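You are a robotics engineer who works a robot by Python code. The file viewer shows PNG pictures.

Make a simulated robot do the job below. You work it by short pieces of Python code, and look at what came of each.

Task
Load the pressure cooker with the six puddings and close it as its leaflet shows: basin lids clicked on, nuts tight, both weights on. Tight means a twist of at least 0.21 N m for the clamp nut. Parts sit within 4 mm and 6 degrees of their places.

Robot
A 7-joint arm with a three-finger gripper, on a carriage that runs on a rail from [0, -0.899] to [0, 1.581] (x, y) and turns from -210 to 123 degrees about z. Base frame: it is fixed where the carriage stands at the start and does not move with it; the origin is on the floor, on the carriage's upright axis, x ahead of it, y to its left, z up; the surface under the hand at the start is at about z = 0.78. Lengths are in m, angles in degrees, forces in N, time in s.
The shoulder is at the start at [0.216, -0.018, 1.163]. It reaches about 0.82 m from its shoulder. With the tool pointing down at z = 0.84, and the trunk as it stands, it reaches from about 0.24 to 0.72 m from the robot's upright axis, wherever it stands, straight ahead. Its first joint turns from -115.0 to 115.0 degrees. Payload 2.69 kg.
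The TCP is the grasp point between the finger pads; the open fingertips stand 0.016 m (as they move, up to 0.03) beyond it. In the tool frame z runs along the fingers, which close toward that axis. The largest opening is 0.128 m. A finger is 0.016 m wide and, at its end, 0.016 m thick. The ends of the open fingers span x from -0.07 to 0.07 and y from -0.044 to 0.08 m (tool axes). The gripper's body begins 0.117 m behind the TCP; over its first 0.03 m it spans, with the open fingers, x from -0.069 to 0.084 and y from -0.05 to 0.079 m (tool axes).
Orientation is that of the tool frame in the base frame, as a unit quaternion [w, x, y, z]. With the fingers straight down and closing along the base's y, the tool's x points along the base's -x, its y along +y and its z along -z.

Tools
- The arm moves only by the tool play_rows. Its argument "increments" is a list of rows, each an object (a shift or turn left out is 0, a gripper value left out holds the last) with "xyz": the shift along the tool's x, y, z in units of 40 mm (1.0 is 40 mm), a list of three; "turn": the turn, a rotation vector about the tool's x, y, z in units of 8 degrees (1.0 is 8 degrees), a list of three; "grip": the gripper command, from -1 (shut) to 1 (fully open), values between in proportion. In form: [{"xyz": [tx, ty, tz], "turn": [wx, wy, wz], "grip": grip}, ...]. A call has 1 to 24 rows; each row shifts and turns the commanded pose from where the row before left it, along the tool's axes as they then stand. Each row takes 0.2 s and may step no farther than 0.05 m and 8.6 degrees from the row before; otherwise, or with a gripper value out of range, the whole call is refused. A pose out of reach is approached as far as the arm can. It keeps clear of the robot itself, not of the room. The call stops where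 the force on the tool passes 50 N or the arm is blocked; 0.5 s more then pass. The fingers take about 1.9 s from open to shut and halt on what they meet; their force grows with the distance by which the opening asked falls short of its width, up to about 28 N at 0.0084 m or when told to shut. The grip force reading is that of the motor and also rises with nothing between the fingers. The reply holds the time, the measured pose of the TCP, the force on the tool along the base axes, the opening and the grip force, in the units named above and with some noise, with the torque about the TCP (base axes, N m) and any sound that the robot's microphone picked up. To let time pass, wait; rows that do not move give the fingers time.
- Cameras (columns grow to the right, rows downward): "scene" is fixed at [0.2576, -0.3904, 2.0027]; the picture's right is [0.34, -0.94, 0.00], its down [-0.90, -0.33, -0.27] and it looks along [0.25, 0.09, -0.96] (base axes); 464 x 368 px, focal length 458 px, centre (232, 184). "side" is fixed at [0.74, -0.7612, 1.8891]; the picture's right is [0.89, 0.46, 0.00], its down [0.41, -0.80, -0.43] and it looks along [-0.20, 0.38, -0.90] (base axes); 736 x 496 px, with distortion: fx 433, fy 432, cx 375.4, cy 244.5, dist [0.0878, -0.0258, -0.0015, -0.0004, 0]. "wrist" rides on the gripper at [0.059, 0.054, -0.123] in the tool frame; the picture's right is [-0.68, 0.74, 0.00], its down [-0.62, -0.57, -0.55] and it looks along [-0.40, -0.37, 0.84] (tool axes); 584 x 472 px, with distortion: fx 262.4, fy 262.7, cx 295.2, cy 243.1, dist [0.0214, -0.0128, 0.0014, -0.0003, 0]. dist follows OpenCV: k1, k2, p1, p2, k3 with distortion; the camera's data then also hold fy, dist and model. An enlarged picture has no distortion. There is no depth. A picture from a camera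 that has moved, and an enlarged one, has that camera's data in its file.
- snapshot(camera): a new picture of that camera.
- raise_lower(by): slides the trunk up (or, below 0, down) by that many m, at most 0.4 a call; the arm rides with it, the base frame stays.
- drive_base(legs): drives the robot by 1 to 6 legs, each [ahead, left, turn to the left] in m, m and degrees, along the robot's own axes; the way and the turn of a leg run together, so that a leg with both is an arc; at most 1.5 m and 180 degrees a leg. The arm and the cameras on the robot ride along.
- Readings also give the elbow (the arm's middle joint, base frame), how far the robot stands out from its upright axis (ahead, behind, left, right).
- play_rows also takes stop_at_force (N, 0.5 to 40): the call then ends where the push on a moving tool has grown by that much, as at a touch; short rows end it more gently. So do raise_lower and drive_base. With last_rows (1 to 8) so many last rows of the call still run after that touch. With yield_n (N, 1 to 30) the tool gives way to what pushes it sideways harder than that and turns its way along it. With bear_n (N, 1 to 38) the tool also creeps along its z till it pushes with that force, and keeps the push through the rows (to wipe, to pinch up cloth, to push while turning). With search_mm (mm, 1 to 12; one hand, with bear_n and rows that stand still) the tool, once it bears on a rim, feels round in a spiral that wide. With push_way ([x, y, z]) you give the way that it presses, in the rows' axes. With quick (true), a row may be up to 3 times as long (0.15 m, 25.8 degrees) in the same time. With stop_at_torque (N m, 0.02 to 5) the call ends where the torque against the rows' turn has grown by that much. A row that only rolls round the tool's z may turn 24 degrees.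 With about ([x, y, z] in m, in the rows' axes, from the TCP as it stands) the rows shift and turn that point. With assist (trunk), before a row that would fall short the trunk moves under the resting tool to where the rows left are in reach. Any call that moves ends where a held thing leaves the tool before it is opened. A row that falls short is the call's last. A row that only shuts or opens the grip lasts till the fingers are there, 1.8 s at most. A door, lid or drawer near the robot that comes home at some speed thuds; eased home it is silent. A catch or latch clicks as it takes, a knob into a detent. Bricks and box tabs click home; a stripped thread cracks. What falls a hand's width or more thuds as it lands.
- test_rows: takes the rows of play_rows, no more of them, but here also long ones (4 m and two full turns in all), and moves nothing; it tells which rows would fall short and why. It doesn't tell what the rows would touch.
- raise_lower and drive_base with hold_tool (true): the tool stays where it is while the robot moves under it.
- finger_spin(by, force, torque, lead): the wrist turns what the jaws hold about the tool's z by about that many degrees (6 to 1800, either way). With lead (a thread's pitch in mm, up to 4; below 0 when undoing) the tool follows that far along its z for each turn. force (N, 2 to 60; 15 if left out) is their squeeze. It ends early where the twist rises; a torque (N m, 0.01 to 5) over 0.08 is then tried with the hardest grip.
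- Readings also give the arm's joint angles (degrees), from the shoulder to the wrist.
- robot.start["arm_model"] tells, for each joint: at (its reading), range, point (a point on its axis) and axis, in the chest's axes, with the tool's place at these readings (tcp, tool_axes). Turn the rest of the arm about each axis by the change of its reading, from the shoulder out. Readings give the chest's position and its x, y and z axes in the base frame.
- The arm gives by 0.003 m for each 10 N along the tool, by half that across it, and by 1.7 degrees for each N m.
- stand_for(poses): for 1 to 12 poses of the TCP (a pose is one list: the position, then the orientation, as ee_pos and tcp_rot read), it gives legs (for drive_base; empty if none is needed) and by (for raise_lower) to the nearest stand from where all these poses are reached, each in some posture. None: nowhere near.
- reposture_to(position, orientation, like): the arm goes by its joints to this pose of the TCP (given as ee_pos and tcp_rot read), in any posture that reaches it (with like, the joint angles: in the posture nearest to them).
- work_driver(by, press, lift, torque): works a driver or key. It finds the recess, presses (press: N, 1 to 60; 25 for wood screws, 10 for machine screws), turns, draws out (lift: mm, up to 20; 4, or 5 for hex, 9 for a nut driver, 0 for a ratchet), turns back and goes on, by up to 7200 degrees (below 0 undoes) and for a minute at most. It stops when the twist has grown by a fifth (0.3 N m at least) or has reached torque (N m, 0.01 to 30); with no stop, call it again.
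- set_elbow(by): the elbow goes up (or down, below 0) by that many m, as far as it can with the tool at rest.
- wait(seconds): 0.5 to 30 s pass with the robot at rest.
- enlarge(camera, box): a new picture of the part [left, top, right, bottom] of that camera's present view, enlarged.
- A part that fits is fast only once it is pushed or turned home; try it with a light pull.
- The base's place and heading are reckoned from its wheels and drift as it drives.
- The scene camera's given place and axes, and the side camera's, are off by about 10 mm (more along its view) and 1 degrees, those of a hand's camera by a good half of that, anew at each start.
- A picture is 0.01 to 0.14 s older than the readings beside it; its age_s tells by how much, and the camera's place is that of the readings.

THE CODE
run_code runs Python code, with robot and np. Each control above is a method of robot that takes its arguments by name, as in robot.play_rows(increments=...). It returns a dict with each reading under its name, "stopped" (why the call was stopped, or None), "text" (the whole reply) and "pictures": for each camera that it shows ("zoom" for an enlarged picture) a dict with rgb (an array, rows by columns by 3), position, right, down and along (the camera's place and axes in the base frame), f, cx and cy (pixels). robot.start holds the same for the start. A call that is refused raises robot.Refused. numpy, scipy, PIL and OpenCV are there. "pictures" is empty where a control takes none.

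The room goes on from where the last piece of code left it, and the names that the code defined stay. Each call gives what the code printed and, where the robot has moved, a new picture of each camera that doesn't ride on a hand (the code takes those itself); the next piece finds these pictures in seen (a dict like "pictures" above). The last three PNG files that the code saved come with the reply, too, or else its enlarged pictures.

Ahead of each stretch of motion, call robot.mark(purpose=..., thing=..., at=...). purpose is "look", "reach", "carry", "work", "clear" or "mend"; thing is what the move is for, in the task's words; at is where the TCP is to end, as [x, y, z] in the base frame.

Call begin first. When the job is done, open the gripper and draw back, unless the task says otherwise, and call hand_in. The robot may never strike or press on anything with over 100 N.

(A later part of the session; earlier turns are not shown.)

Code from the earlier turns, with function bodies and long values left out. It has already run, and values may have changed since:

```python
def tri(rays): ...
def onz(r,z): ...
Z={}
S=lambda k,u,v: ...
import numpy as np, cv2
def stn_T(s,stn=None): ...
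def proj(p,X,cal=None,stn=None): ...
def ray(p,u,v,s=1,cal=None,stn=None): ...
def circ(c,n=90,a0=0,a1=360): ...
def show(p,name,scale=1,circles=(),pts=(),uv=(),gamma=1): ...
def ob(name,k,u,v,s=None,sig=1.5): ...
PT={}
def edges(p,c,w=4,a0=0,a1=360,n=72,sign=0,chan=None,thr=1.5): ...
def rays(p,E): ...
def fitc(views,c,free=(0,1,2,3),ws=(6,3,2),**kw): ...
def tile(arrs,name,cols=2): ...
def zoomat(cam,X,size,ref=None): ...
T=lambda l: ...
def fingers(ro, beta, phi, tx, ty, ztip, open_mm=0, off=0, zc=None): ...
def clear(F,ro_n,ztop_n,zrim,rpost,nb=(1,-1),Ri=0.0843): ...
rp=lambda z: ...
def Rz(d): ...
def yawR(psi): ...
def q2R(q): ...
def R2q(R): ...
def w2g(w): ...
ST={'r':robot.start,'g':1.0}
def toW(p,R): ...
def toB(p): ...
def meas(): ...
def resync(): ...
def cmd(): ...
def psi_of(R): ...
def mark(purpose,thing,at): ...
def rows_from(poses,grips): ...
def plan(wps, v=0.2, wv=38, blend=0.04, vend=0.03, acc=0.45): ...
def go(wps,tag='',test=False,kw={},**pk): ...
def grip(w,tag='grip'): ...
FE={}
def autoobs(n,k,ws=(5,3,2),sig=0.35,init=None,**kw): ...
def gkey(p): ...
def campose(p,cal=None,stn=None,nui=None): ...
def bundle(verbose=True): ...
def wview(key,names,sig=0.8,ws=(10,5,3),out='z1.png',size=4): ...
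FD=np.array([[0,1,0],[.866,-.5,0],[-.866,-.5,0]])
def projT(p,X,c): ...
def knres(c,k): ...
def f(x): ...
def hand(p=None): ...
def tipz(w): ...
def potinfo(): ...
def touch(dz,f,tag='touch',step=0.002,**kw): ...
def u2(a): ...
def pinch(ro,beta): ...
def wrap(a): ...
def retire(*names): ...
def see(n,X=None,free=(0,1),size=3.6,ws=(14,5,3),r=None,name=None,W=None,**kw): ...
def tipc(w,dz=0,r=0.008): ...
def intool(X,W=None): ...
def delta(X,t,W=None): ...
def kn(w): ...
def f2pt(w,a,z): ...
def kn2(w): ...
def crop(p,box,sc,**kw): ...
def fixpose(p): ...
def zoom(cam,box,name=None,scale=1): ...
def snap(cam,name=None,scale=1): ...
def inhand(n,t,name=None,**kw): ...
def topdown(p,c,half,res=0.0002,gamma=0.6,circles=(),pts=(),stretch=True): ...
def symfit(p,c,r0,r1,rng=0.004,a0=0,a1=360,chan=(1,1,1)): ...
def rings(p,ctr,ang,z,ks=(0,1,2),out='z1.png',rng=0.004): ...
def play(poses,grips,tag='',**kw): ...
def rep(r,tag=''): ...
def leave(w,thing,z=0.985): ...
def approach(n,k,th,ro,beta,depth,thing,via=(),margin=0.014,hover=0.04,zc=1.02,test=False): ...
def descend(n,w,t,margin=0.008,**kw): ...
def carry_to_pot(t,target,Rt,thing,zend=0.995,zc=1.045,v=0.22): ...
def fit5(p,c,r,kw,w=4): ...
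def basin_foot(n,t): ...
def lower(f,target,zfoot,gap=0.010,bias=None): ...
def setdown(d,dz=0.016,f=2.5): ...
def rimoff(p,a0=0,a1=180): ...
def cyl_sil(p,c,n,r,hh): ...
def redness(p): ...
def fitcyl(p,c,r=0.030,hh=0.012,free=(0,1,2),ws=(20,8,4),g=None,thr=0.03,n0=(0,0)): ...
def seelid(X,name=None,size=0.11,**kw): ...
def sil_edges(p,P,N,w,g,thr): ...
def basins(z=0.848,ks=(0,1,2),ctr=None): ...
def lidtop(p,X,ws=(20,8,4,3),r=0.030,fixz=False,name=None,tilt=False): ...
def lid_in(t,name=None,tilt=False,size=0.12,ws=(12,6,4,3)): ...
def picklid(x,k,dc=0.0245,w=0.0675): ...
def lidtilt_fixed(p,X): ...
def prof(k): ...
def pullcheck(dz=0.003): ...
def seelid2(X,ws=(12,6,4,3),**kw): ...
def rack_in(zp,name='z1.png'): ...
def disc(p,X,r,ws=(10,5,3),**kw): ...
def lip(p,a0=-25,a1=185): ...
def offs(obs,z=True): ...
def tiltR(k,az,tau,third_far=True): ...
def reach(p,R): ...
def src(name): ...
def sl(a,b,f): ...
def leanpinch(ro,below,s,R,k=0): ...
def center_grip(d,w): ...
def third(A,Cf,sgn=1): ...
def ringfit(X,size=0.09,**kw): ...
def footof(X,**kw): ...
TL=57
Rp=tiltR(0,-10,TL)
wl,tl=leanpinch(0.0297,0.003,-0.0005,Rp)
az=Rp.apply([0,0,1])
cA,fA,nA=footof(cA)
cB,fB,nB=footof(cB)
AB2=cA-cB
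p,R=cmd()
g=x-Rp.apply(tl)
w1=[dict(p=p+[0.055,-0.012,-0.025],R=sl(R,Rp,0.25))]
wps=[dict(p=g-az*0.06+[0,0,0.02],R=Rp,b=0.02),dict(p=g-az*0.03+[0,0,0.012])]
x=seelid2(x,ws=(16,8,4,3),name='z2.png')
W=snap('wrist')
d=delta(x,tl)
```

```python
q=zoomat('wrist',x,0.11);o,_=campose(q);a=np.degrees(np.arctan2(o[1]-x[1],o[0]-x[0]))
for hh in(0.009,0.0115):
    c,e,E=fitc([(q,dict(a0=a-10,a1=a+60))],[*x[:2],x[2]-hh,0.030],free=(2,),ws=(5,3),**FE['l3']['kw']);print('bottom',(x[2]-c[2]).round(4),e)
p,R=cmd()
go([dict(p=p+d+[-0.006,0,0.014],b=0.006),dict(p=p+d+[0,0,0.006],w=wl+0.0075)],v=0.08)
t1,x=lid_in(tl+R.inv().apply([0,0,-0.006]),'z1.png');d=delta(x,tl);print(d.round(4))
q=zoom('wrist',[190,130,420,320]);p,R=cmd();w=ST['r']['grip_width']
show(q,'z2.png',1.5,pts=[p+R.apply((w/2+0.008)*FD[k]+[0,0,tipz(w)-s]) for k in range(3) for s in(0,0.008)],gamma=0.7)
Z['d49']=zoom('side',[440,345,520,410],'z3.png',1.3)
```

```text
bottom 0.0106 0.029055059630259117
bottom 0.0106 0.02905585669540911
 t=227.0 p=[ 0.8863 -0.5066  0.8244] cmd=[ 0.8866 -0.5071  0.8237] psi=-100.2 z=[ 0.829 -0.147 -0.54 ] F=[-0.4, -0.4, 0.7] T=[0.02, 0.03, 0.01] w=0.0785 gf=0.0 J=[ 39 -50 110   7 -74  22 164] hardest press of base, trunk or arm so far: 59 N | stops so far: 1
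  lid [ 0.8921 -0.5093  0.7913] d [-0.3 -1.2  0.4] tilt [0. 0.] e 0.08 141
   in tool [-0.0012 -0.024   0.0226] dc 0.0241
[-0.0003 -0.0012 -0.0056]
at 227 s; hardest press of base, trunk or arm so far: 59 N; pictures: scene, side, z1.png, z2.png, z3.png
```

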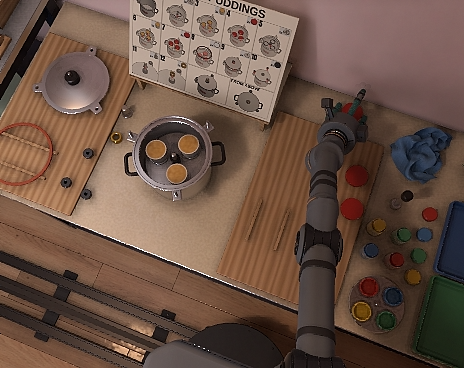

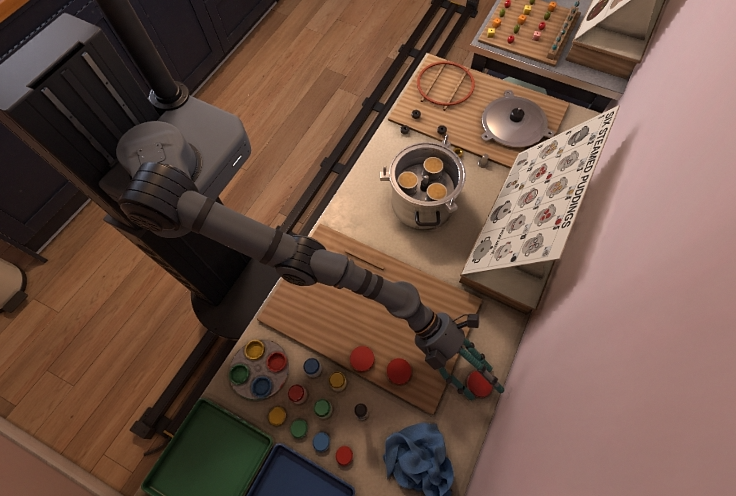

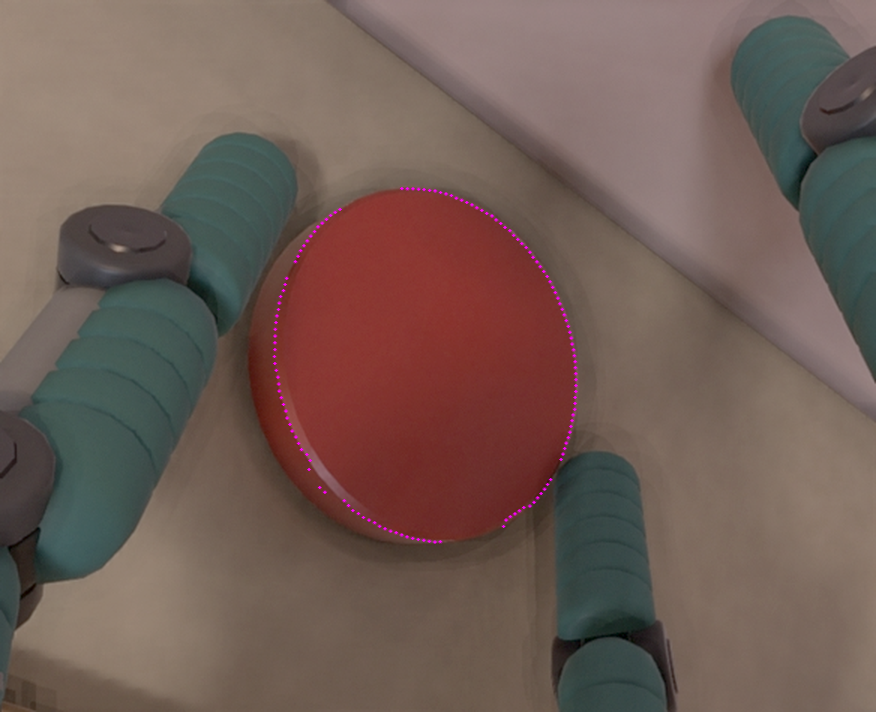

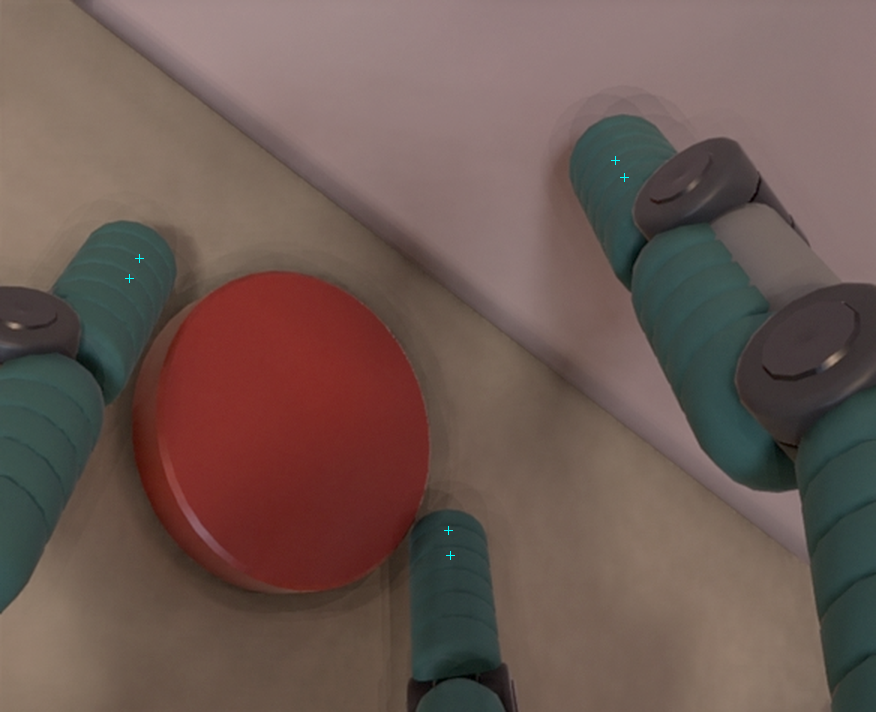

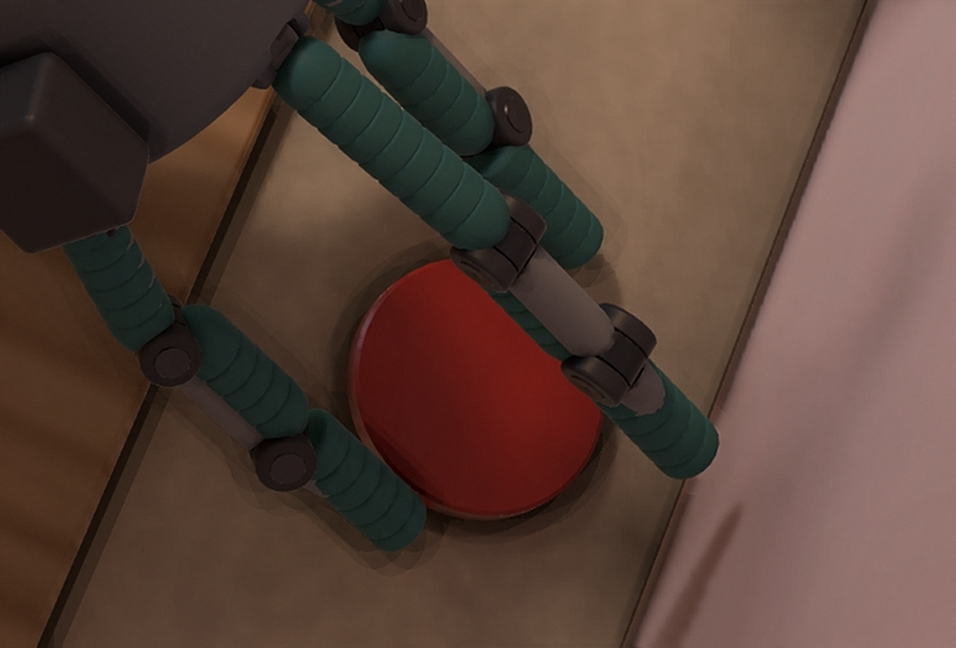

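```python
e=d[:2]-0.0018*u2(-10)[:2]
p,R=cmd();r=play([(p+np.array([*e,-0.0015*(i+1)]),R) for i in range(7)],[None]*7,'touch',stop_at_force=2.0)
t1,x=lid_in(tl);p,R=cmd();w=ST['r']['grip_width'];sc=p+R.apply([0,-(w/2+0.008)/2,tipz(w)-0.008]);print('sphere centre - lid top',(sc-x).round(4))
```

```text
touch t=228.2 p=[ 0.8827 -0.5073  0.8211] cmd=[ 0.8845 -0.508   0.8204] psi=-100.2 z=[ 0.829 -0.147 -0.54 ] F=[0.1, -0.2, 0.8] T=[-0.03, 0.02, -0.01] w=0.0785 gf=0.1 J=[ 40 -50 111   6 -75  22 164] hardest press of base, trunk or arm so far: 59 N | stops so far: 1 | stopped in row 4: the force on the tool changed by as much as was asked; the commanded pose now lies on the row's line, as far along as the tool got
  lid [ 0.8923 -0.5087  0.7908] d [ 2.   0.3 -2.8] tilt [0. 0.] e 0.071 144
   in tool [ 0.0007 -0.0206  0.0227] dc 0.0206
sphere centre - lid top [-0.0041  0.0001 -0.001 ]
at 228 s; hardest press of base, trunk or arm so far: 59 N; pictures: scene, side, 886_zoom.png
```

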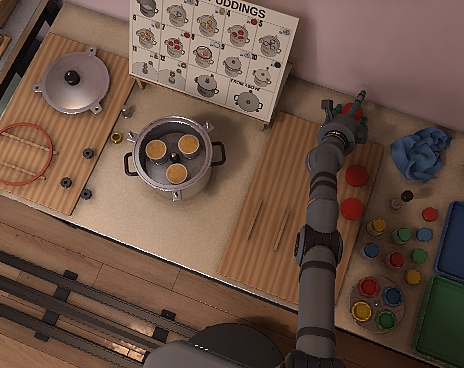

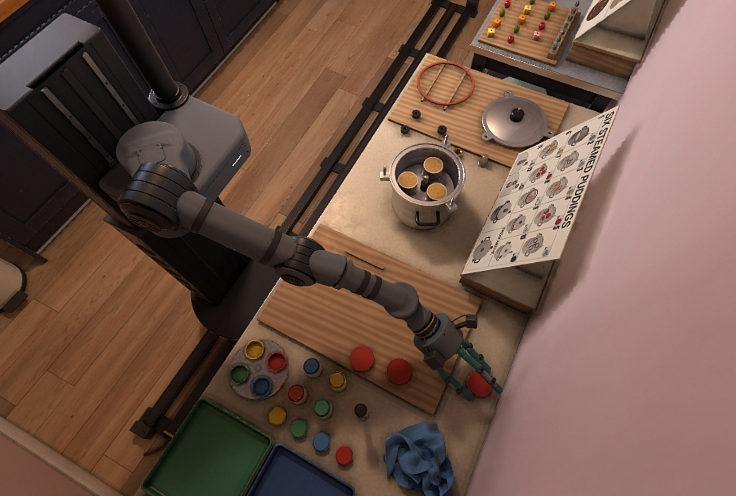

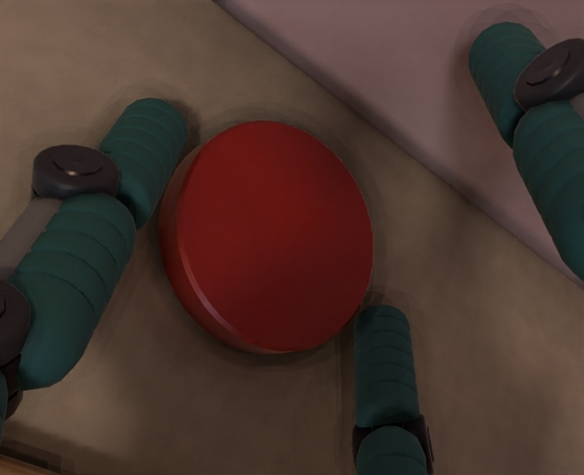

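```python
p,R=cmd();q_=p+[0,0,-0.0013]
play([(q_,R)]*4,[w2g(0.0665)]+[None]*3,'grip')
t1,x=lid_in(t1,'z1.png',tilt=True)
assert ST['r']['gripper_force']>4
Rt=tiltR(0,76,TL);tp=np.array([0.5513,-0.0564,0.916])-Rt.apply(t1);mark('carry','basin lid',tp)
go([dict(p=q_+[-0.006,0,0.022])],v=0.07,vend=0.05)
t1,x=lid_in(t1,'z2.png',tilt=True)
```

```text
grip t=229.5 p=[ 0.885  -0.5067  0.8199] cmd=[ 0.8845 -0.508   0.8191] psi=-100.3 z=[ 0.831 -0.144 -0.537] F=[0.6, 0.6, 2.9] T=[-0.01, -0.02, 0.01] w=0.07 gf=11.5 J=[ 39 -49 111   6 -75  21 164] mean force: [-0.2, 0.54, 1.92] | hardest press of base, trunk or arm so far: 59 N | stops so far: 1
  lid [ 0.8923 -0.5083  0.791 ] d [-0.   0.4  1.5] tilt [ 0.7 -0.3] e 0.058 113
   in tool [ 0.001  -0.0194  0.0218] dc 0.0194
 t=230.4 p=[ 0.8789 -0.5083  0.8426] cmd=[ 0.8785 -0.508   0.8411] psi=-100.0 z=[ 0.83  -0.144 -0.539] F=[0.3, 0.3, -0.7] T=[0.0, 0.01, 0.0] w=0.07 gf=10.6 J=[ 46 -58 108   8 -72  24 161] hardest press of base, trunk or arm so far: 59 N | stops so far: 1
  lid [ 0.8865 -0.5084  0.8126] d [ 0.2 -0.1 -0.4] tilt [ 0.3 -0.1] e 0.074 105
   in tool [ 0.001  -0.0196  0.0222] dc 0.0196
at 230 s; hardest press of base, trunk or arm so far: 59 N; pictures: scene, side, z1.png, z2.png
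```

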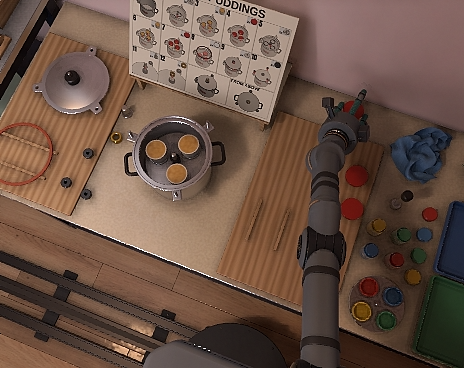

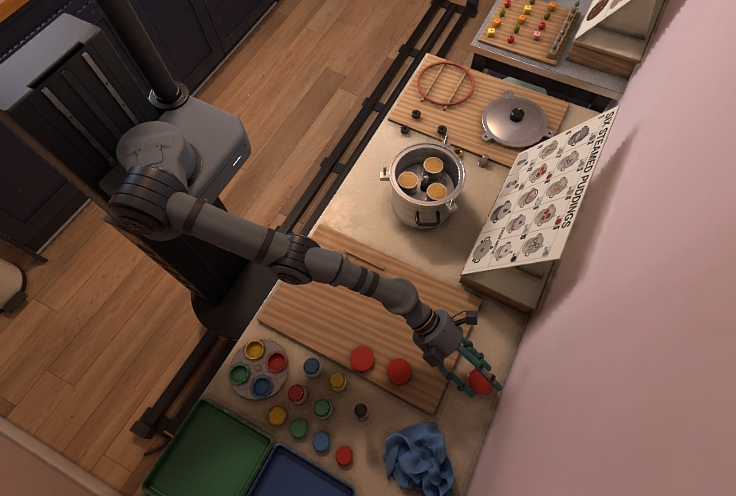

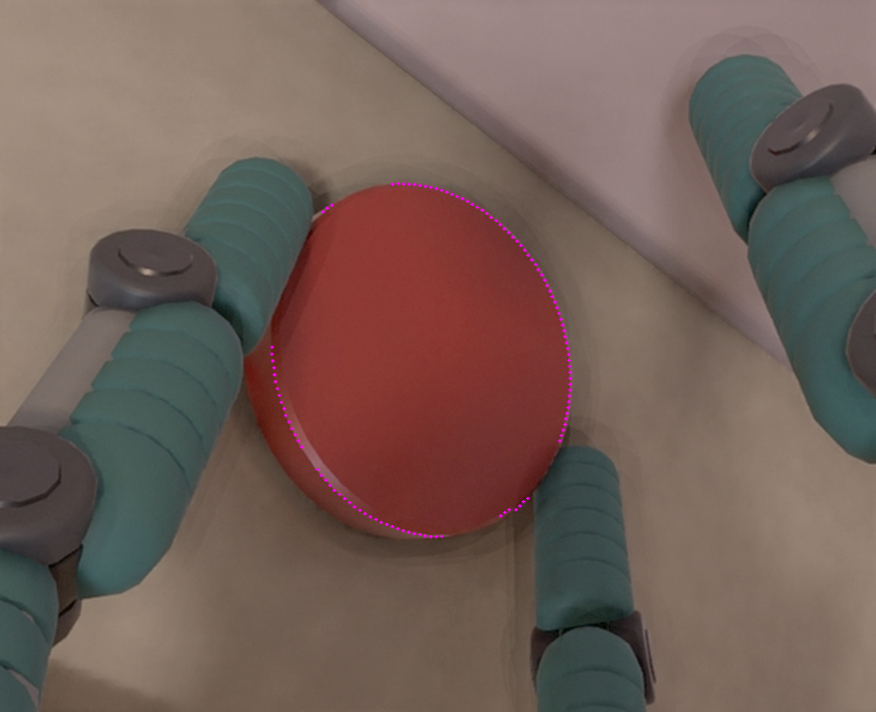

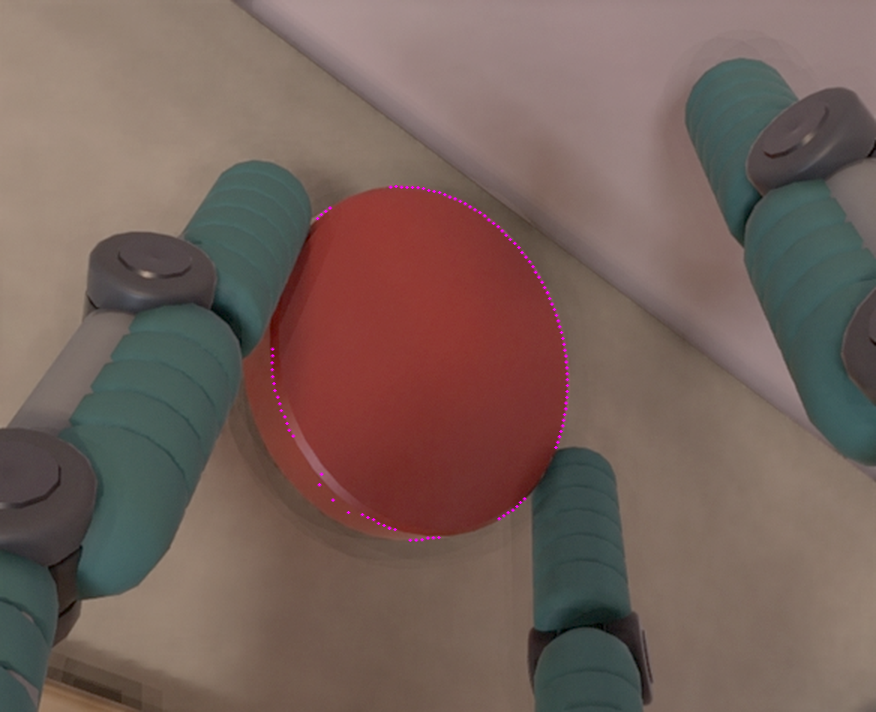

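```python
retire('l1')
Z['d50']=zoom('side',[385,135,475,225]);SU={}
for k,X in((0,[0.5965,-0.130]),(1,[0.553,-0.057]),(2,[0.511,-0.131])):
    c,e,E=fitc([(Z['d50'],)],[*X,0.911,0.0245],free=(0,1),ws=(12,5,3),**FE['b1']['kw']);SU[k]=c;print(k,c.round(4),round(e,3))
print('A-B',(SU[1]-SU[0]).round(4),'B-C',(SU[0]-SU[2]).round(4))
show(Z['d50'],'z1.png',1.5,circles=list(SU.values()),gamma=0.6)
def j1max(poses,D=0.59):
    o=np.array(ST['r']['chest position'][:2])+[0.06,0];out=[]
    for pp,RR in poses:
        v=(pp-0.21*RR.apply([0,0,1]))[:2]-o;r=np.linalg.norm(v);a=np.degrees(np.arctan2(v[1],v[0]))
        out.append(np.degrees(np.arccos(np.clip((r*r+0.157**2-D*D)/(2*r*0.157),-1,1)))-a)
    return np.round(out)
Rt=tiltR(0,-15,TL);tp=np.array([0.5955,-0.129,0.916])-Rt.apply(t1);p,R=cmd();print(tp)
wps=[dict(p=p+[-0.012,0.005,0.05],b=0.03),dict(p=[0.815,-0.43,1.02],b=0.07),dict(p=[0.735,-0.28,1.06],b=0.07,R=Rt),dict(p=[*tp[:2],1.04],b=0.03),dict(p=[*tp[:2],0.995])]
print(j1max(plan(wps,v=0.18)[0]));go(wps+[dict(p=tp)],v=0.18,test=True)
```

```text
0 [ 0.5982 -0.1303  0.911   0.0245] 0.024
1 [ 0.5544 -0.0568  0.911   0.0245] 0.026
2 [ 0.5134 -0.1325  0.911   0.0245] 0.022
A-B [-0.0438  0.0736  0.      0.    ] B-C [0.0848 0.0022 0.     0.    ]
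[ 0.58758552 -0.12789683  0.94447857]
[66. 68. 71. 73. 76. 78. 79. 79. 78. 77. 75. 74. 73. 73. 71. 69. 66. 63.
 63. 63.]
21 rows; every row is in reach
at 230 s; hardest press of base, trunk or arm so far: 59 N; pictures: scene, side, z1.png
```

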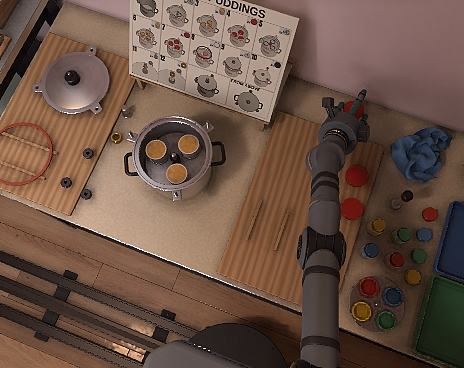

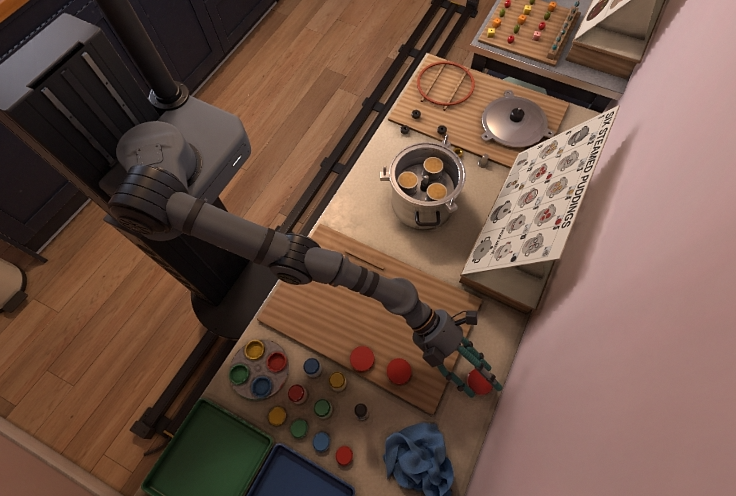

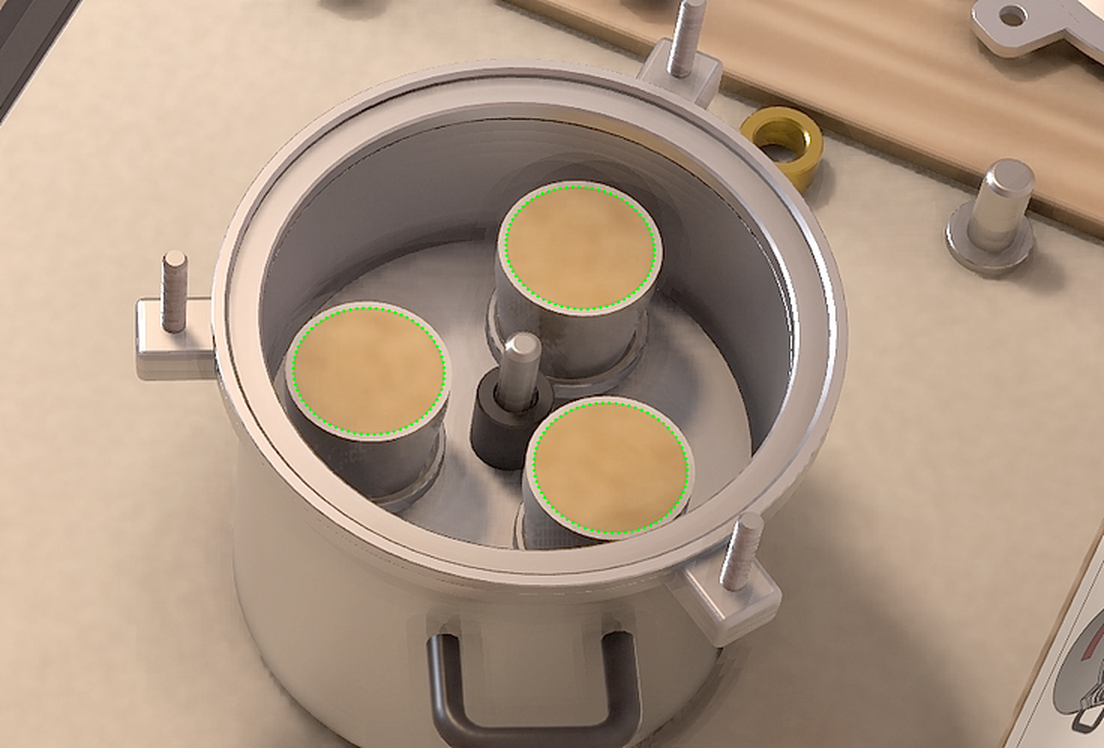

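```python
mark('carry','basin lid',tp);go(wps,v=0.18)
t1,x=lid_in(t1,tilt=True)
cC,fC,nC=footof([0.509,-0.130,0.912])
Bp=cC+(SU[0]-SU[2])[:3];print('B from C',Bp.round(4),'lid',x.round(4))
Z['w50']=snap('wrist');show(Z['w50'],'z1.png',2,circles=[[*Bp,0.0245],[*cC,0.0245],[*(cC+(SU[1]-SU[2])[:3]),0.0245]],gamma=0.6)
```

```text
t=234.8 p=[ 0.5867 -0.1287  0.9955] cmd=[ 0.5876 -0.1279  0.995 ] psi=-104.8 z=[ 0.813 -0.217 -0.541] F=[-0.8, 0.2, 0.2] T=[-0.03, -0.04, 0.04] w=0.07 gf=10.3 J=[  40 -110   85   21  -87   93  163] hardest press of base, trunk or arm so far: 59 N | stops so far: 1
  lid [ 0.5945 -0.1281  0.9672] d [-1.   0.9  0.7] tilt [-1.2  0.8] e 0.08 82
   in tool [ 0.0016 -0.0197  0.0208] dc 0.0198
 see b3 [ 0.5117 -0.1292  0.9089  0.0245] d [ 2.7  0.8 -3.1] e 0.02 63
   fit5 [ 0.5117 -0.1292  0.9089] tilt deg [ 0.3 -0.2] e 0.012
B from C [ 0.5966 -0.127   0.9089] lid [ 0.5945 -0.1281  0.9672]
at 235 s; hardest press of base, trunk or arm so far: 59 N; pictures: scene, side, z1.png
```

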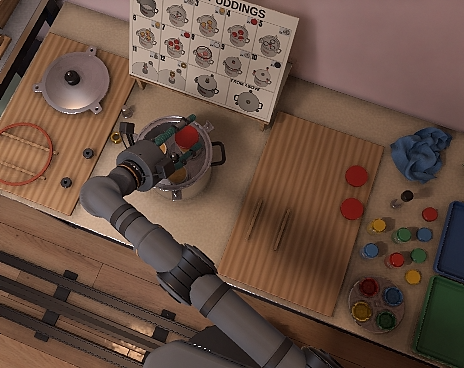

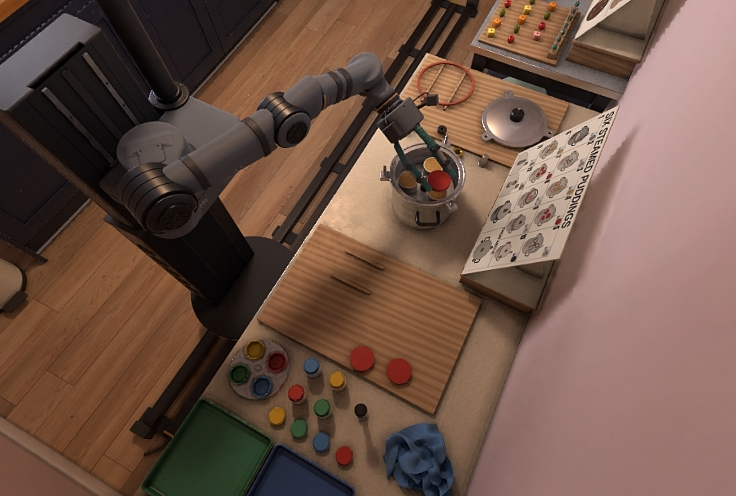

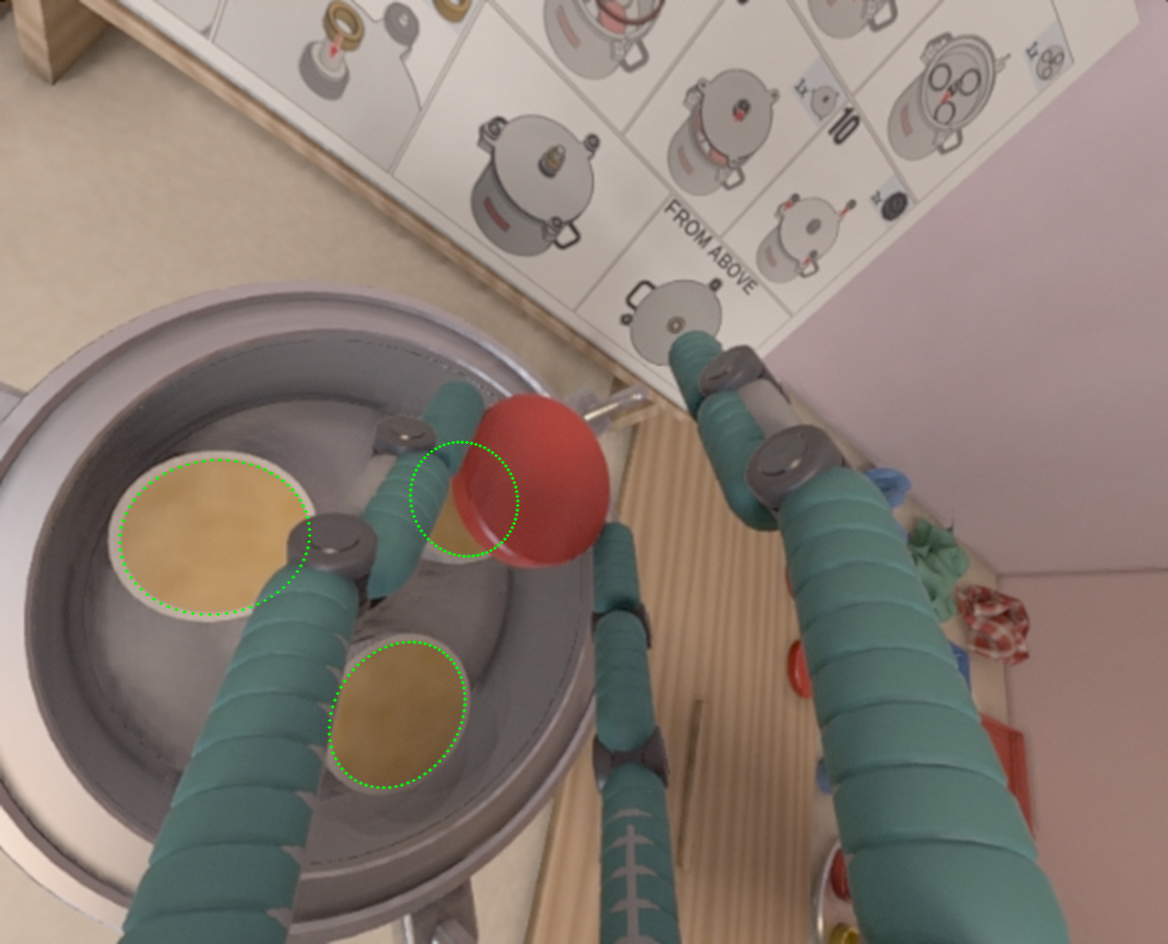

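```python
tL=np.array([0.001,-0.0195,0.022]);p,R=cmd()
cA,fA,nA=footof(cC+(SU[1]-SU[2])[:3]);B2=cA-(SU[1]-SU[0])[:3];print(B2.round(4));Bp=(Bp+B2)/2
tp=Bp+[0,0,0.0156]-R.apply(tL)
go([dict(p=[*tp[:2],p[2]-0.018],b=0.005),dict(p=tp)],v=0.1)
t2,x=lid_in(tL,'z2.png');h,Rh=hand();print('lid by tL',(h+Rh.apply(tL)).round(4))
cC,fC,nC=footof(cC);cA,fA,nA=footof(cA);B1=cC+(SU[0]-SU[2])[:3];B2=cA-(SU[1]-SU[0])[:3];print(B1.round(4),B2.round(4))
Z['d51']=zoom('side',[385,135,475,225]);show(Z['d51'],'z1.png',1.5,gamma=0.6)
```

```text
see b3 [ 0.553  -0.0536  0.9087  0.0245] d [ 0.3 -0.1 -0.2] e 0.02 58
   fit5 [ 0.553  -0.0536  0.9087] tilt deg [ 0.1 -0.3] e 0.015
[ 0.5969 -0.1271  0.9087]
 t=235.8 p=[ 0.5886 -0.1263  0.9514] cmd=[ 0.5889 -0.126   0.9527] psi=-104.8 z=[ 0.813 -0.217 -0.541] F=[-0.3, -0.2, 0.6] T=[-0.02, 0.0, -0.02] w=0.07 gf=10.1 J=[  38 -108   90   20  -87   90  168] hardest press of base, trunk or arm so far: 59 N | stops so far: 1
  lid [ 0.5968 -0.1271  0.9247] d [ 0.1 -0.   0.3] tilt [0. 0.] e 0.123 99
   in tool [ 0.001  -0.0192  0.0219] dc 0.0192
lid by tL [ 0.5967 -0.1271  0.9244]
 see b3 [ 0.5116 -0.1287  0.9099  0.0245] d [-0.1  0.5  1. ] e 0.03 72
   fit5 [ 0.5117 -0.1287  0.91  ] tilt deg [ 0.4 -0.2] e 0.01
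 see b3 [ 0.553  -0.053   0.9096  0.0245] d [-0.1  0.6  0.9] e 0.02 53
   fit5 [ 0.553  -0.053   0.9097] tilt deg [ 0.1 -0.2] e 0.014
[ 0.5965 -0.1265  0.91  ] [ 0.5968 -0.1266  0.9097]
at 236 s; hardest press of base, trunk or arm so far: 59 N; pictures: scene, side, z2.png, z1.png
```

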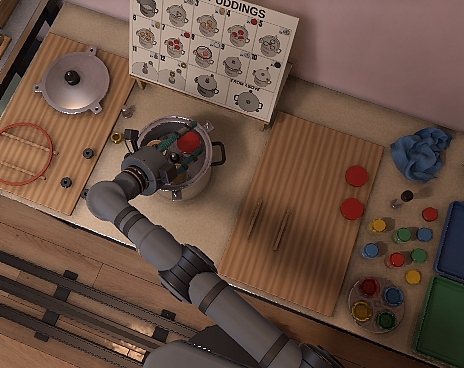

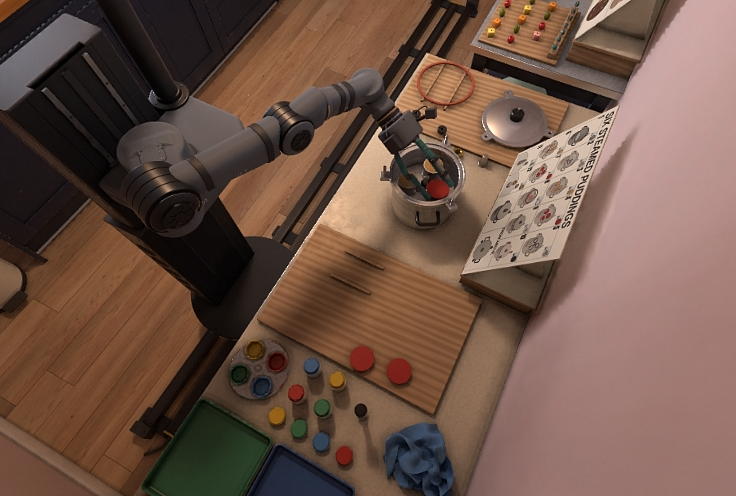

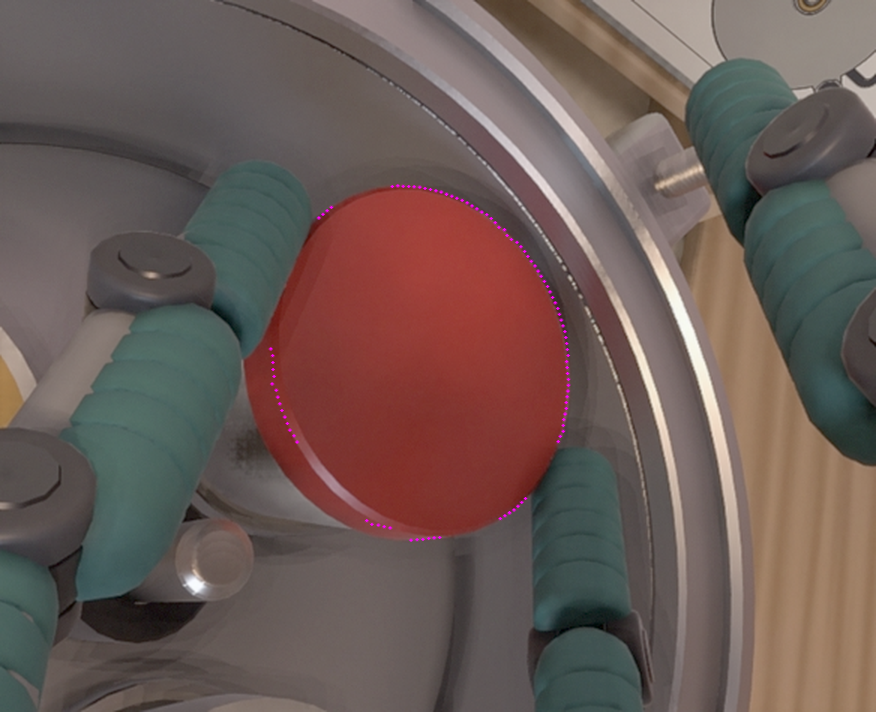

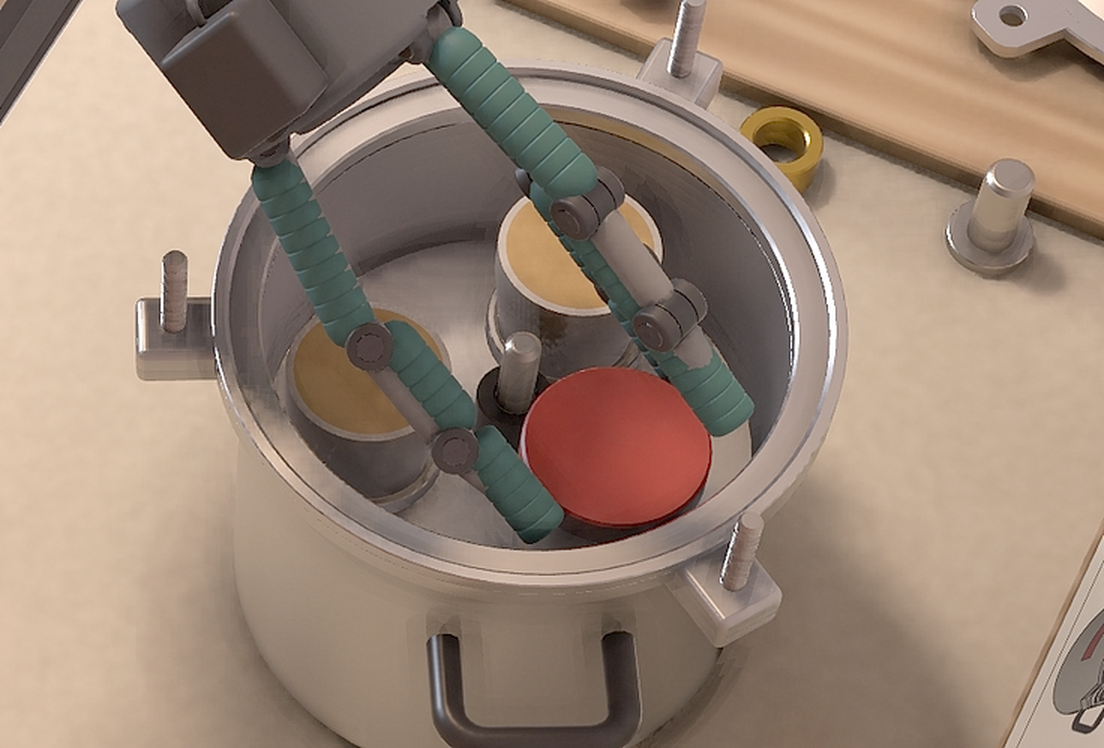

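```python
xs=lidtop(Z['d51'],np.array([*SU[0][:2],0.9257]),ws=(12,6,4,3),fixz=True)
r=setdown([0.0,0.0005],dz=0.0181,f=5)
t2,x=lid_in(tL,'z2.png',tilt=True);h,Rh=hand();print('lid by tL',(h+Rh.apply(tL)).round(4))
cC,fC,nC=footof(cC);cA,fA,nA=footof(cA)
Z['d52']=zoom('side',[385,135,475,225]);show(Z['d52'],'z1.png',1.5,gamma=0.6)
```

```text
lid [ 0.5982 -0.1301  0.9257] d [-0.   0.2  0. ] tilt [0. 0.] e 0.129 86
touch t=238.2 p=[ 0.5886 -0.126   0.9392] cmd=[ 0.5889 -0.1255  0.9405] psi=-104.8 z=[ 0.813 -0.217 -0.541] F=[0.4, -0.5, 0.2] T=[0.01, -0.01, 0.0] w=0.07 gf=10.7 J=[  36 -107   92   19  -87   90  169] heard: snap | hardest press of base, trunk or arm so far: 59 N | stops so far: 1 | stopped in row 9: the force on the tool changed by as much as was asked; the commanded pose now lies on the row's line, as far along as the tool got
  lid [ 0.5968 -0.1266  0.9123] d [ 0.1 -0.   0.1] tilt [ 1.  -0.6] e 0.079 104
   in tool [ 0.001  -0.0194  0.022 ] dc 0.0194
lid by tL [ 0.5967 -0.1266  0.9122]
 see b3 [ 0.5121 -0.1305  0.9106  0.0245] d [ 0.4 -1.8  0.7] e 0.13 72
   fit5 [ 0.5122 -0.1304  0.9108] tilt deg [ 1.4 -0.5] e 0.014
 see b3 [ 0.5523 -0.0541  0.9098  0.0245] d [-0.6 -1.1  0.1] e 0.02 52
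   fit5 [ 0.5523 -0.0542  0.9102] tilt deg [ 0.9 -0.5] e 0.012
at 238 s; hardest press of base, trunk or arm so far: 59 N; pictures: scene, side, z2.png, z1.png
```

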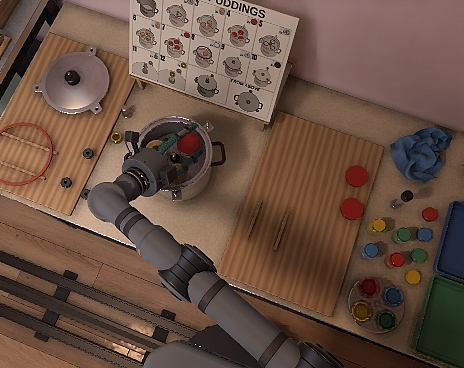

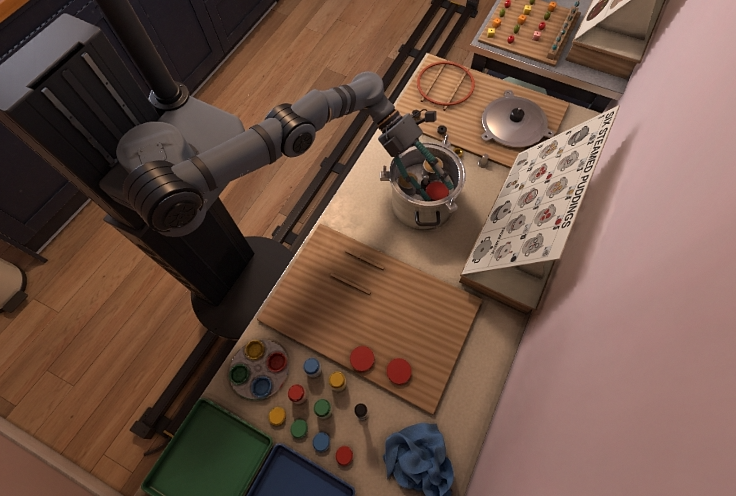

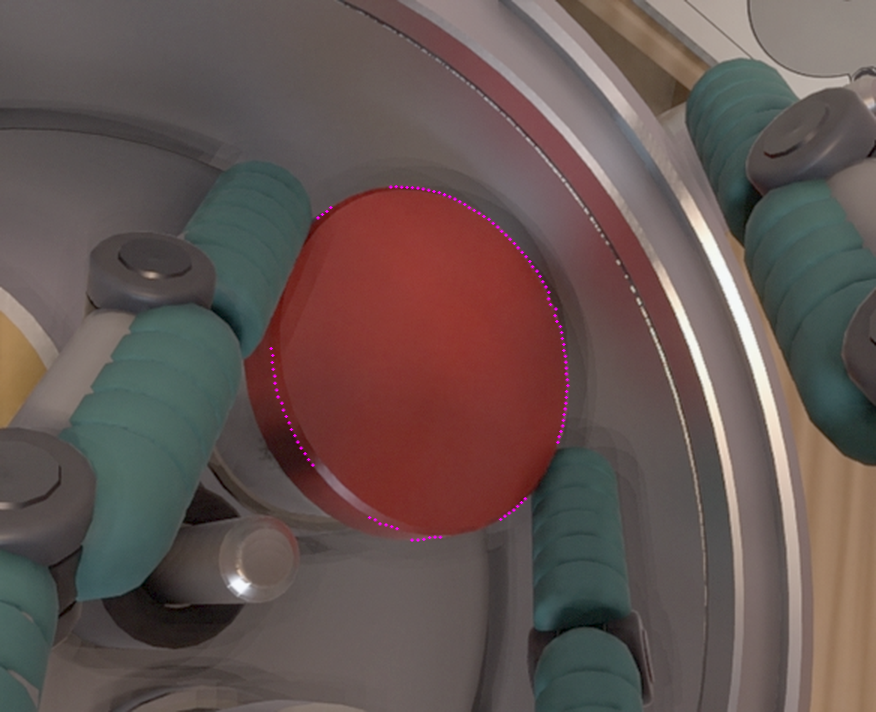

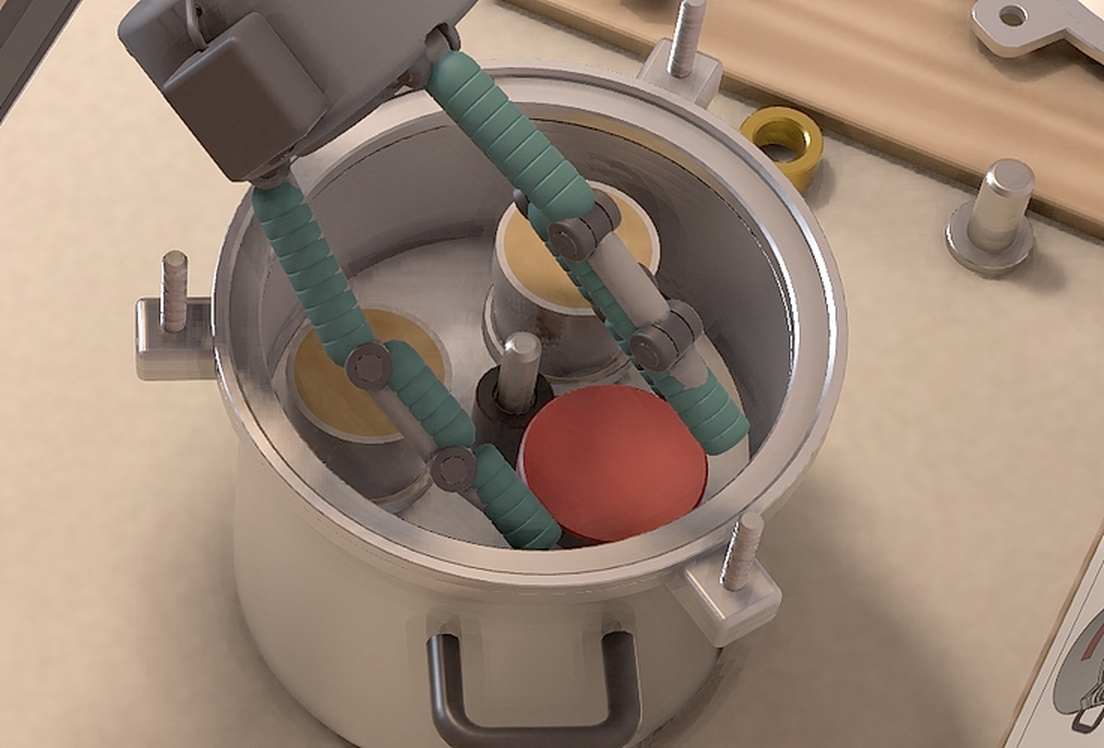

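```python
def triang(P):
    P=np.array(P)[:,:2];m=P.mean(0);a=[wrap(np.degrees(np.arctan2(*(P[k]-m)[::-1]))-120*k) for k in range(3)];return m.round(4),np.round(a,1),np.round(np.mean(a),2),np.linalg.norm(P-m,axis=1).round(4)
q=zoom('side',[385,125,480,225]);show(q,'z1.png',1.5,gamma=0.7,pts=[PT[s] for s in('studA','studB','studC')])
print('stud bases',triang([onz(ray(Z['d50'],u,v,1.5),0.934) for u,v in((735,583),(681,71),(174,326))]))
print('basins before',triang([SU[k] for k in range(3)]))
S2={}
for k in(1,2):
    c,e,E=fitc([(Z['d52'],)],SU[k],free=(0,1),ws=(6,4,3),**FE['b1']['kw']);S2[k]=c
S2[0]=lidtop(Z['d52'],np.array([*SU[0][:2],0.9135]),ws=(12,6,4,3),fixz=True)
print('basins now',triang([S2[k][:3] for k in range(3)]))
```

```text
stud bases (array([ 0.5563, -0.1065]), array([-31.5, -31.6, -31.6]), np.float64(-31.6), array([0.1134, 0.1133, 0.1135]))
basins before (array([ 0.5553, -0.1065]), array([-29. , -28.9, -28.2]), np.float64(-28.71), array([0.049 , 0.0498, 0.0493]))
  lid [ 0.5987 -0.1296  0.9135] d [0.5 0.7 0. ] tilt [0. 0.] e 0.839 86
basins now (array([ 0.5553, -0.1065]), array([-28.1, -28. , -27.4]), np.float64(-27.82), array([0.0491, 0.0497, 0.0494]))
at 238 s; hardest press of base, trunk or arm so far: 59 N; pictures: z1.png
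```

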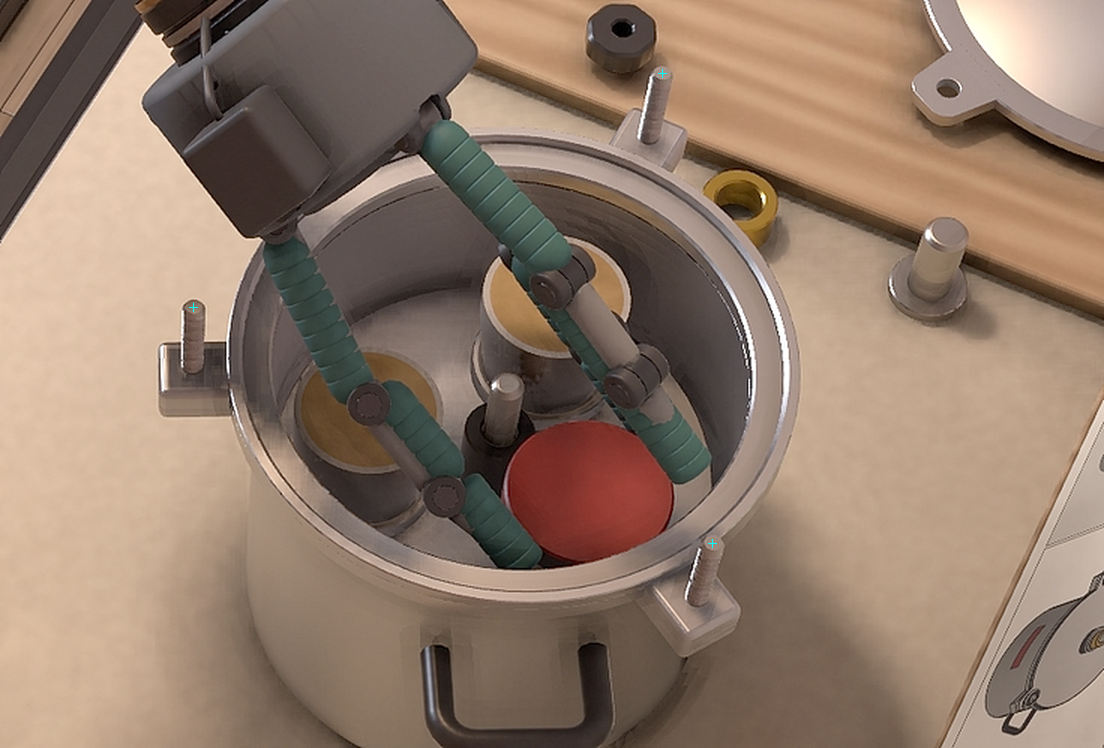

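```python
p,R=cmd();r=pullcheck(0.0035)
mark('mend','upper rack',p+0.0034*u2(-120))
play([(p+[0,0,0.0003]+0.0034*f*u2(-120),R) for f in(0.2,0.6,1.0)],[None]*3,'turn')
def rackangle(lids=(0,)):
    q=zoom('side',[385,135,475,225]);S={}
    for k in range(3):
        X=np.array([0.5555,-0.1065,0])+0.0494*u2(-30.5+120*k)
        if k in lids: S[k]=lidtop(q,X+[0,0,0.9135],ws=(14,7,4,3),fixz=True)
        else: S[k]=fitc([(q,)],[*X[:2],0.911,0.0245],free=(0,1),ws=(12,6,3),**FE['b1']['kw'])[0][:3]
    print('rack',triang([S[k] for k in range(3)]));show(q,'z1.png',1.5,gamma=0.6,circles=[[*S[k],0.03 if k in lids else 0.0245] for k in S]);return S
S3=rackangle()
```

```text
pull t=239.1 p=[ 0.5889 -0.1265  0.9428] cmd=[ 0.5889 -0.1255  0.944 ] psi=-105.0 z=[ 0.812 -0.217 -0.542] F=[0.3, 0.4, -0.8] T=[0.0, -0.01, 0.02] w=0.07 gf=10.9 J=[  37 -107   91   19  -86   90  168] mean force: [0.02, 0.37, -1.11] | hardest press of base, trunk or arm so far: 59 N | stops so far: 1
turn t=240.0 p=[ 0.5877 -0.1286  0.9404] cmd=[ 0.5872 -0.1285  0.9408] psi=-105.2 z=[ 0.815 -0.213 -0.539] F=[1.0, 1.3, 1.7] T=[0.09, -0.05, 0.0] w=0.07 gf=10.6 J=[  38 -108   92   19  -87   90  169] hardest press of base, trunk or arm so far: 59 N | stops so far: 1
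  lid [ 0.5972 -0.1318  0.9135] d [-0.9 -0.2  0. ] tilt [0. 0.] e 0.864 81
rack (array([ 0.5548, -0.107 ]), array([-30.3, -29.6, -28.9]), np.float64(-29.61), array([0.0492, 0.0502, 0.0492]))
at 240 s; hardest press of base, trunk or arm so far: 59 N; pictures: scene, side, z1.png
```

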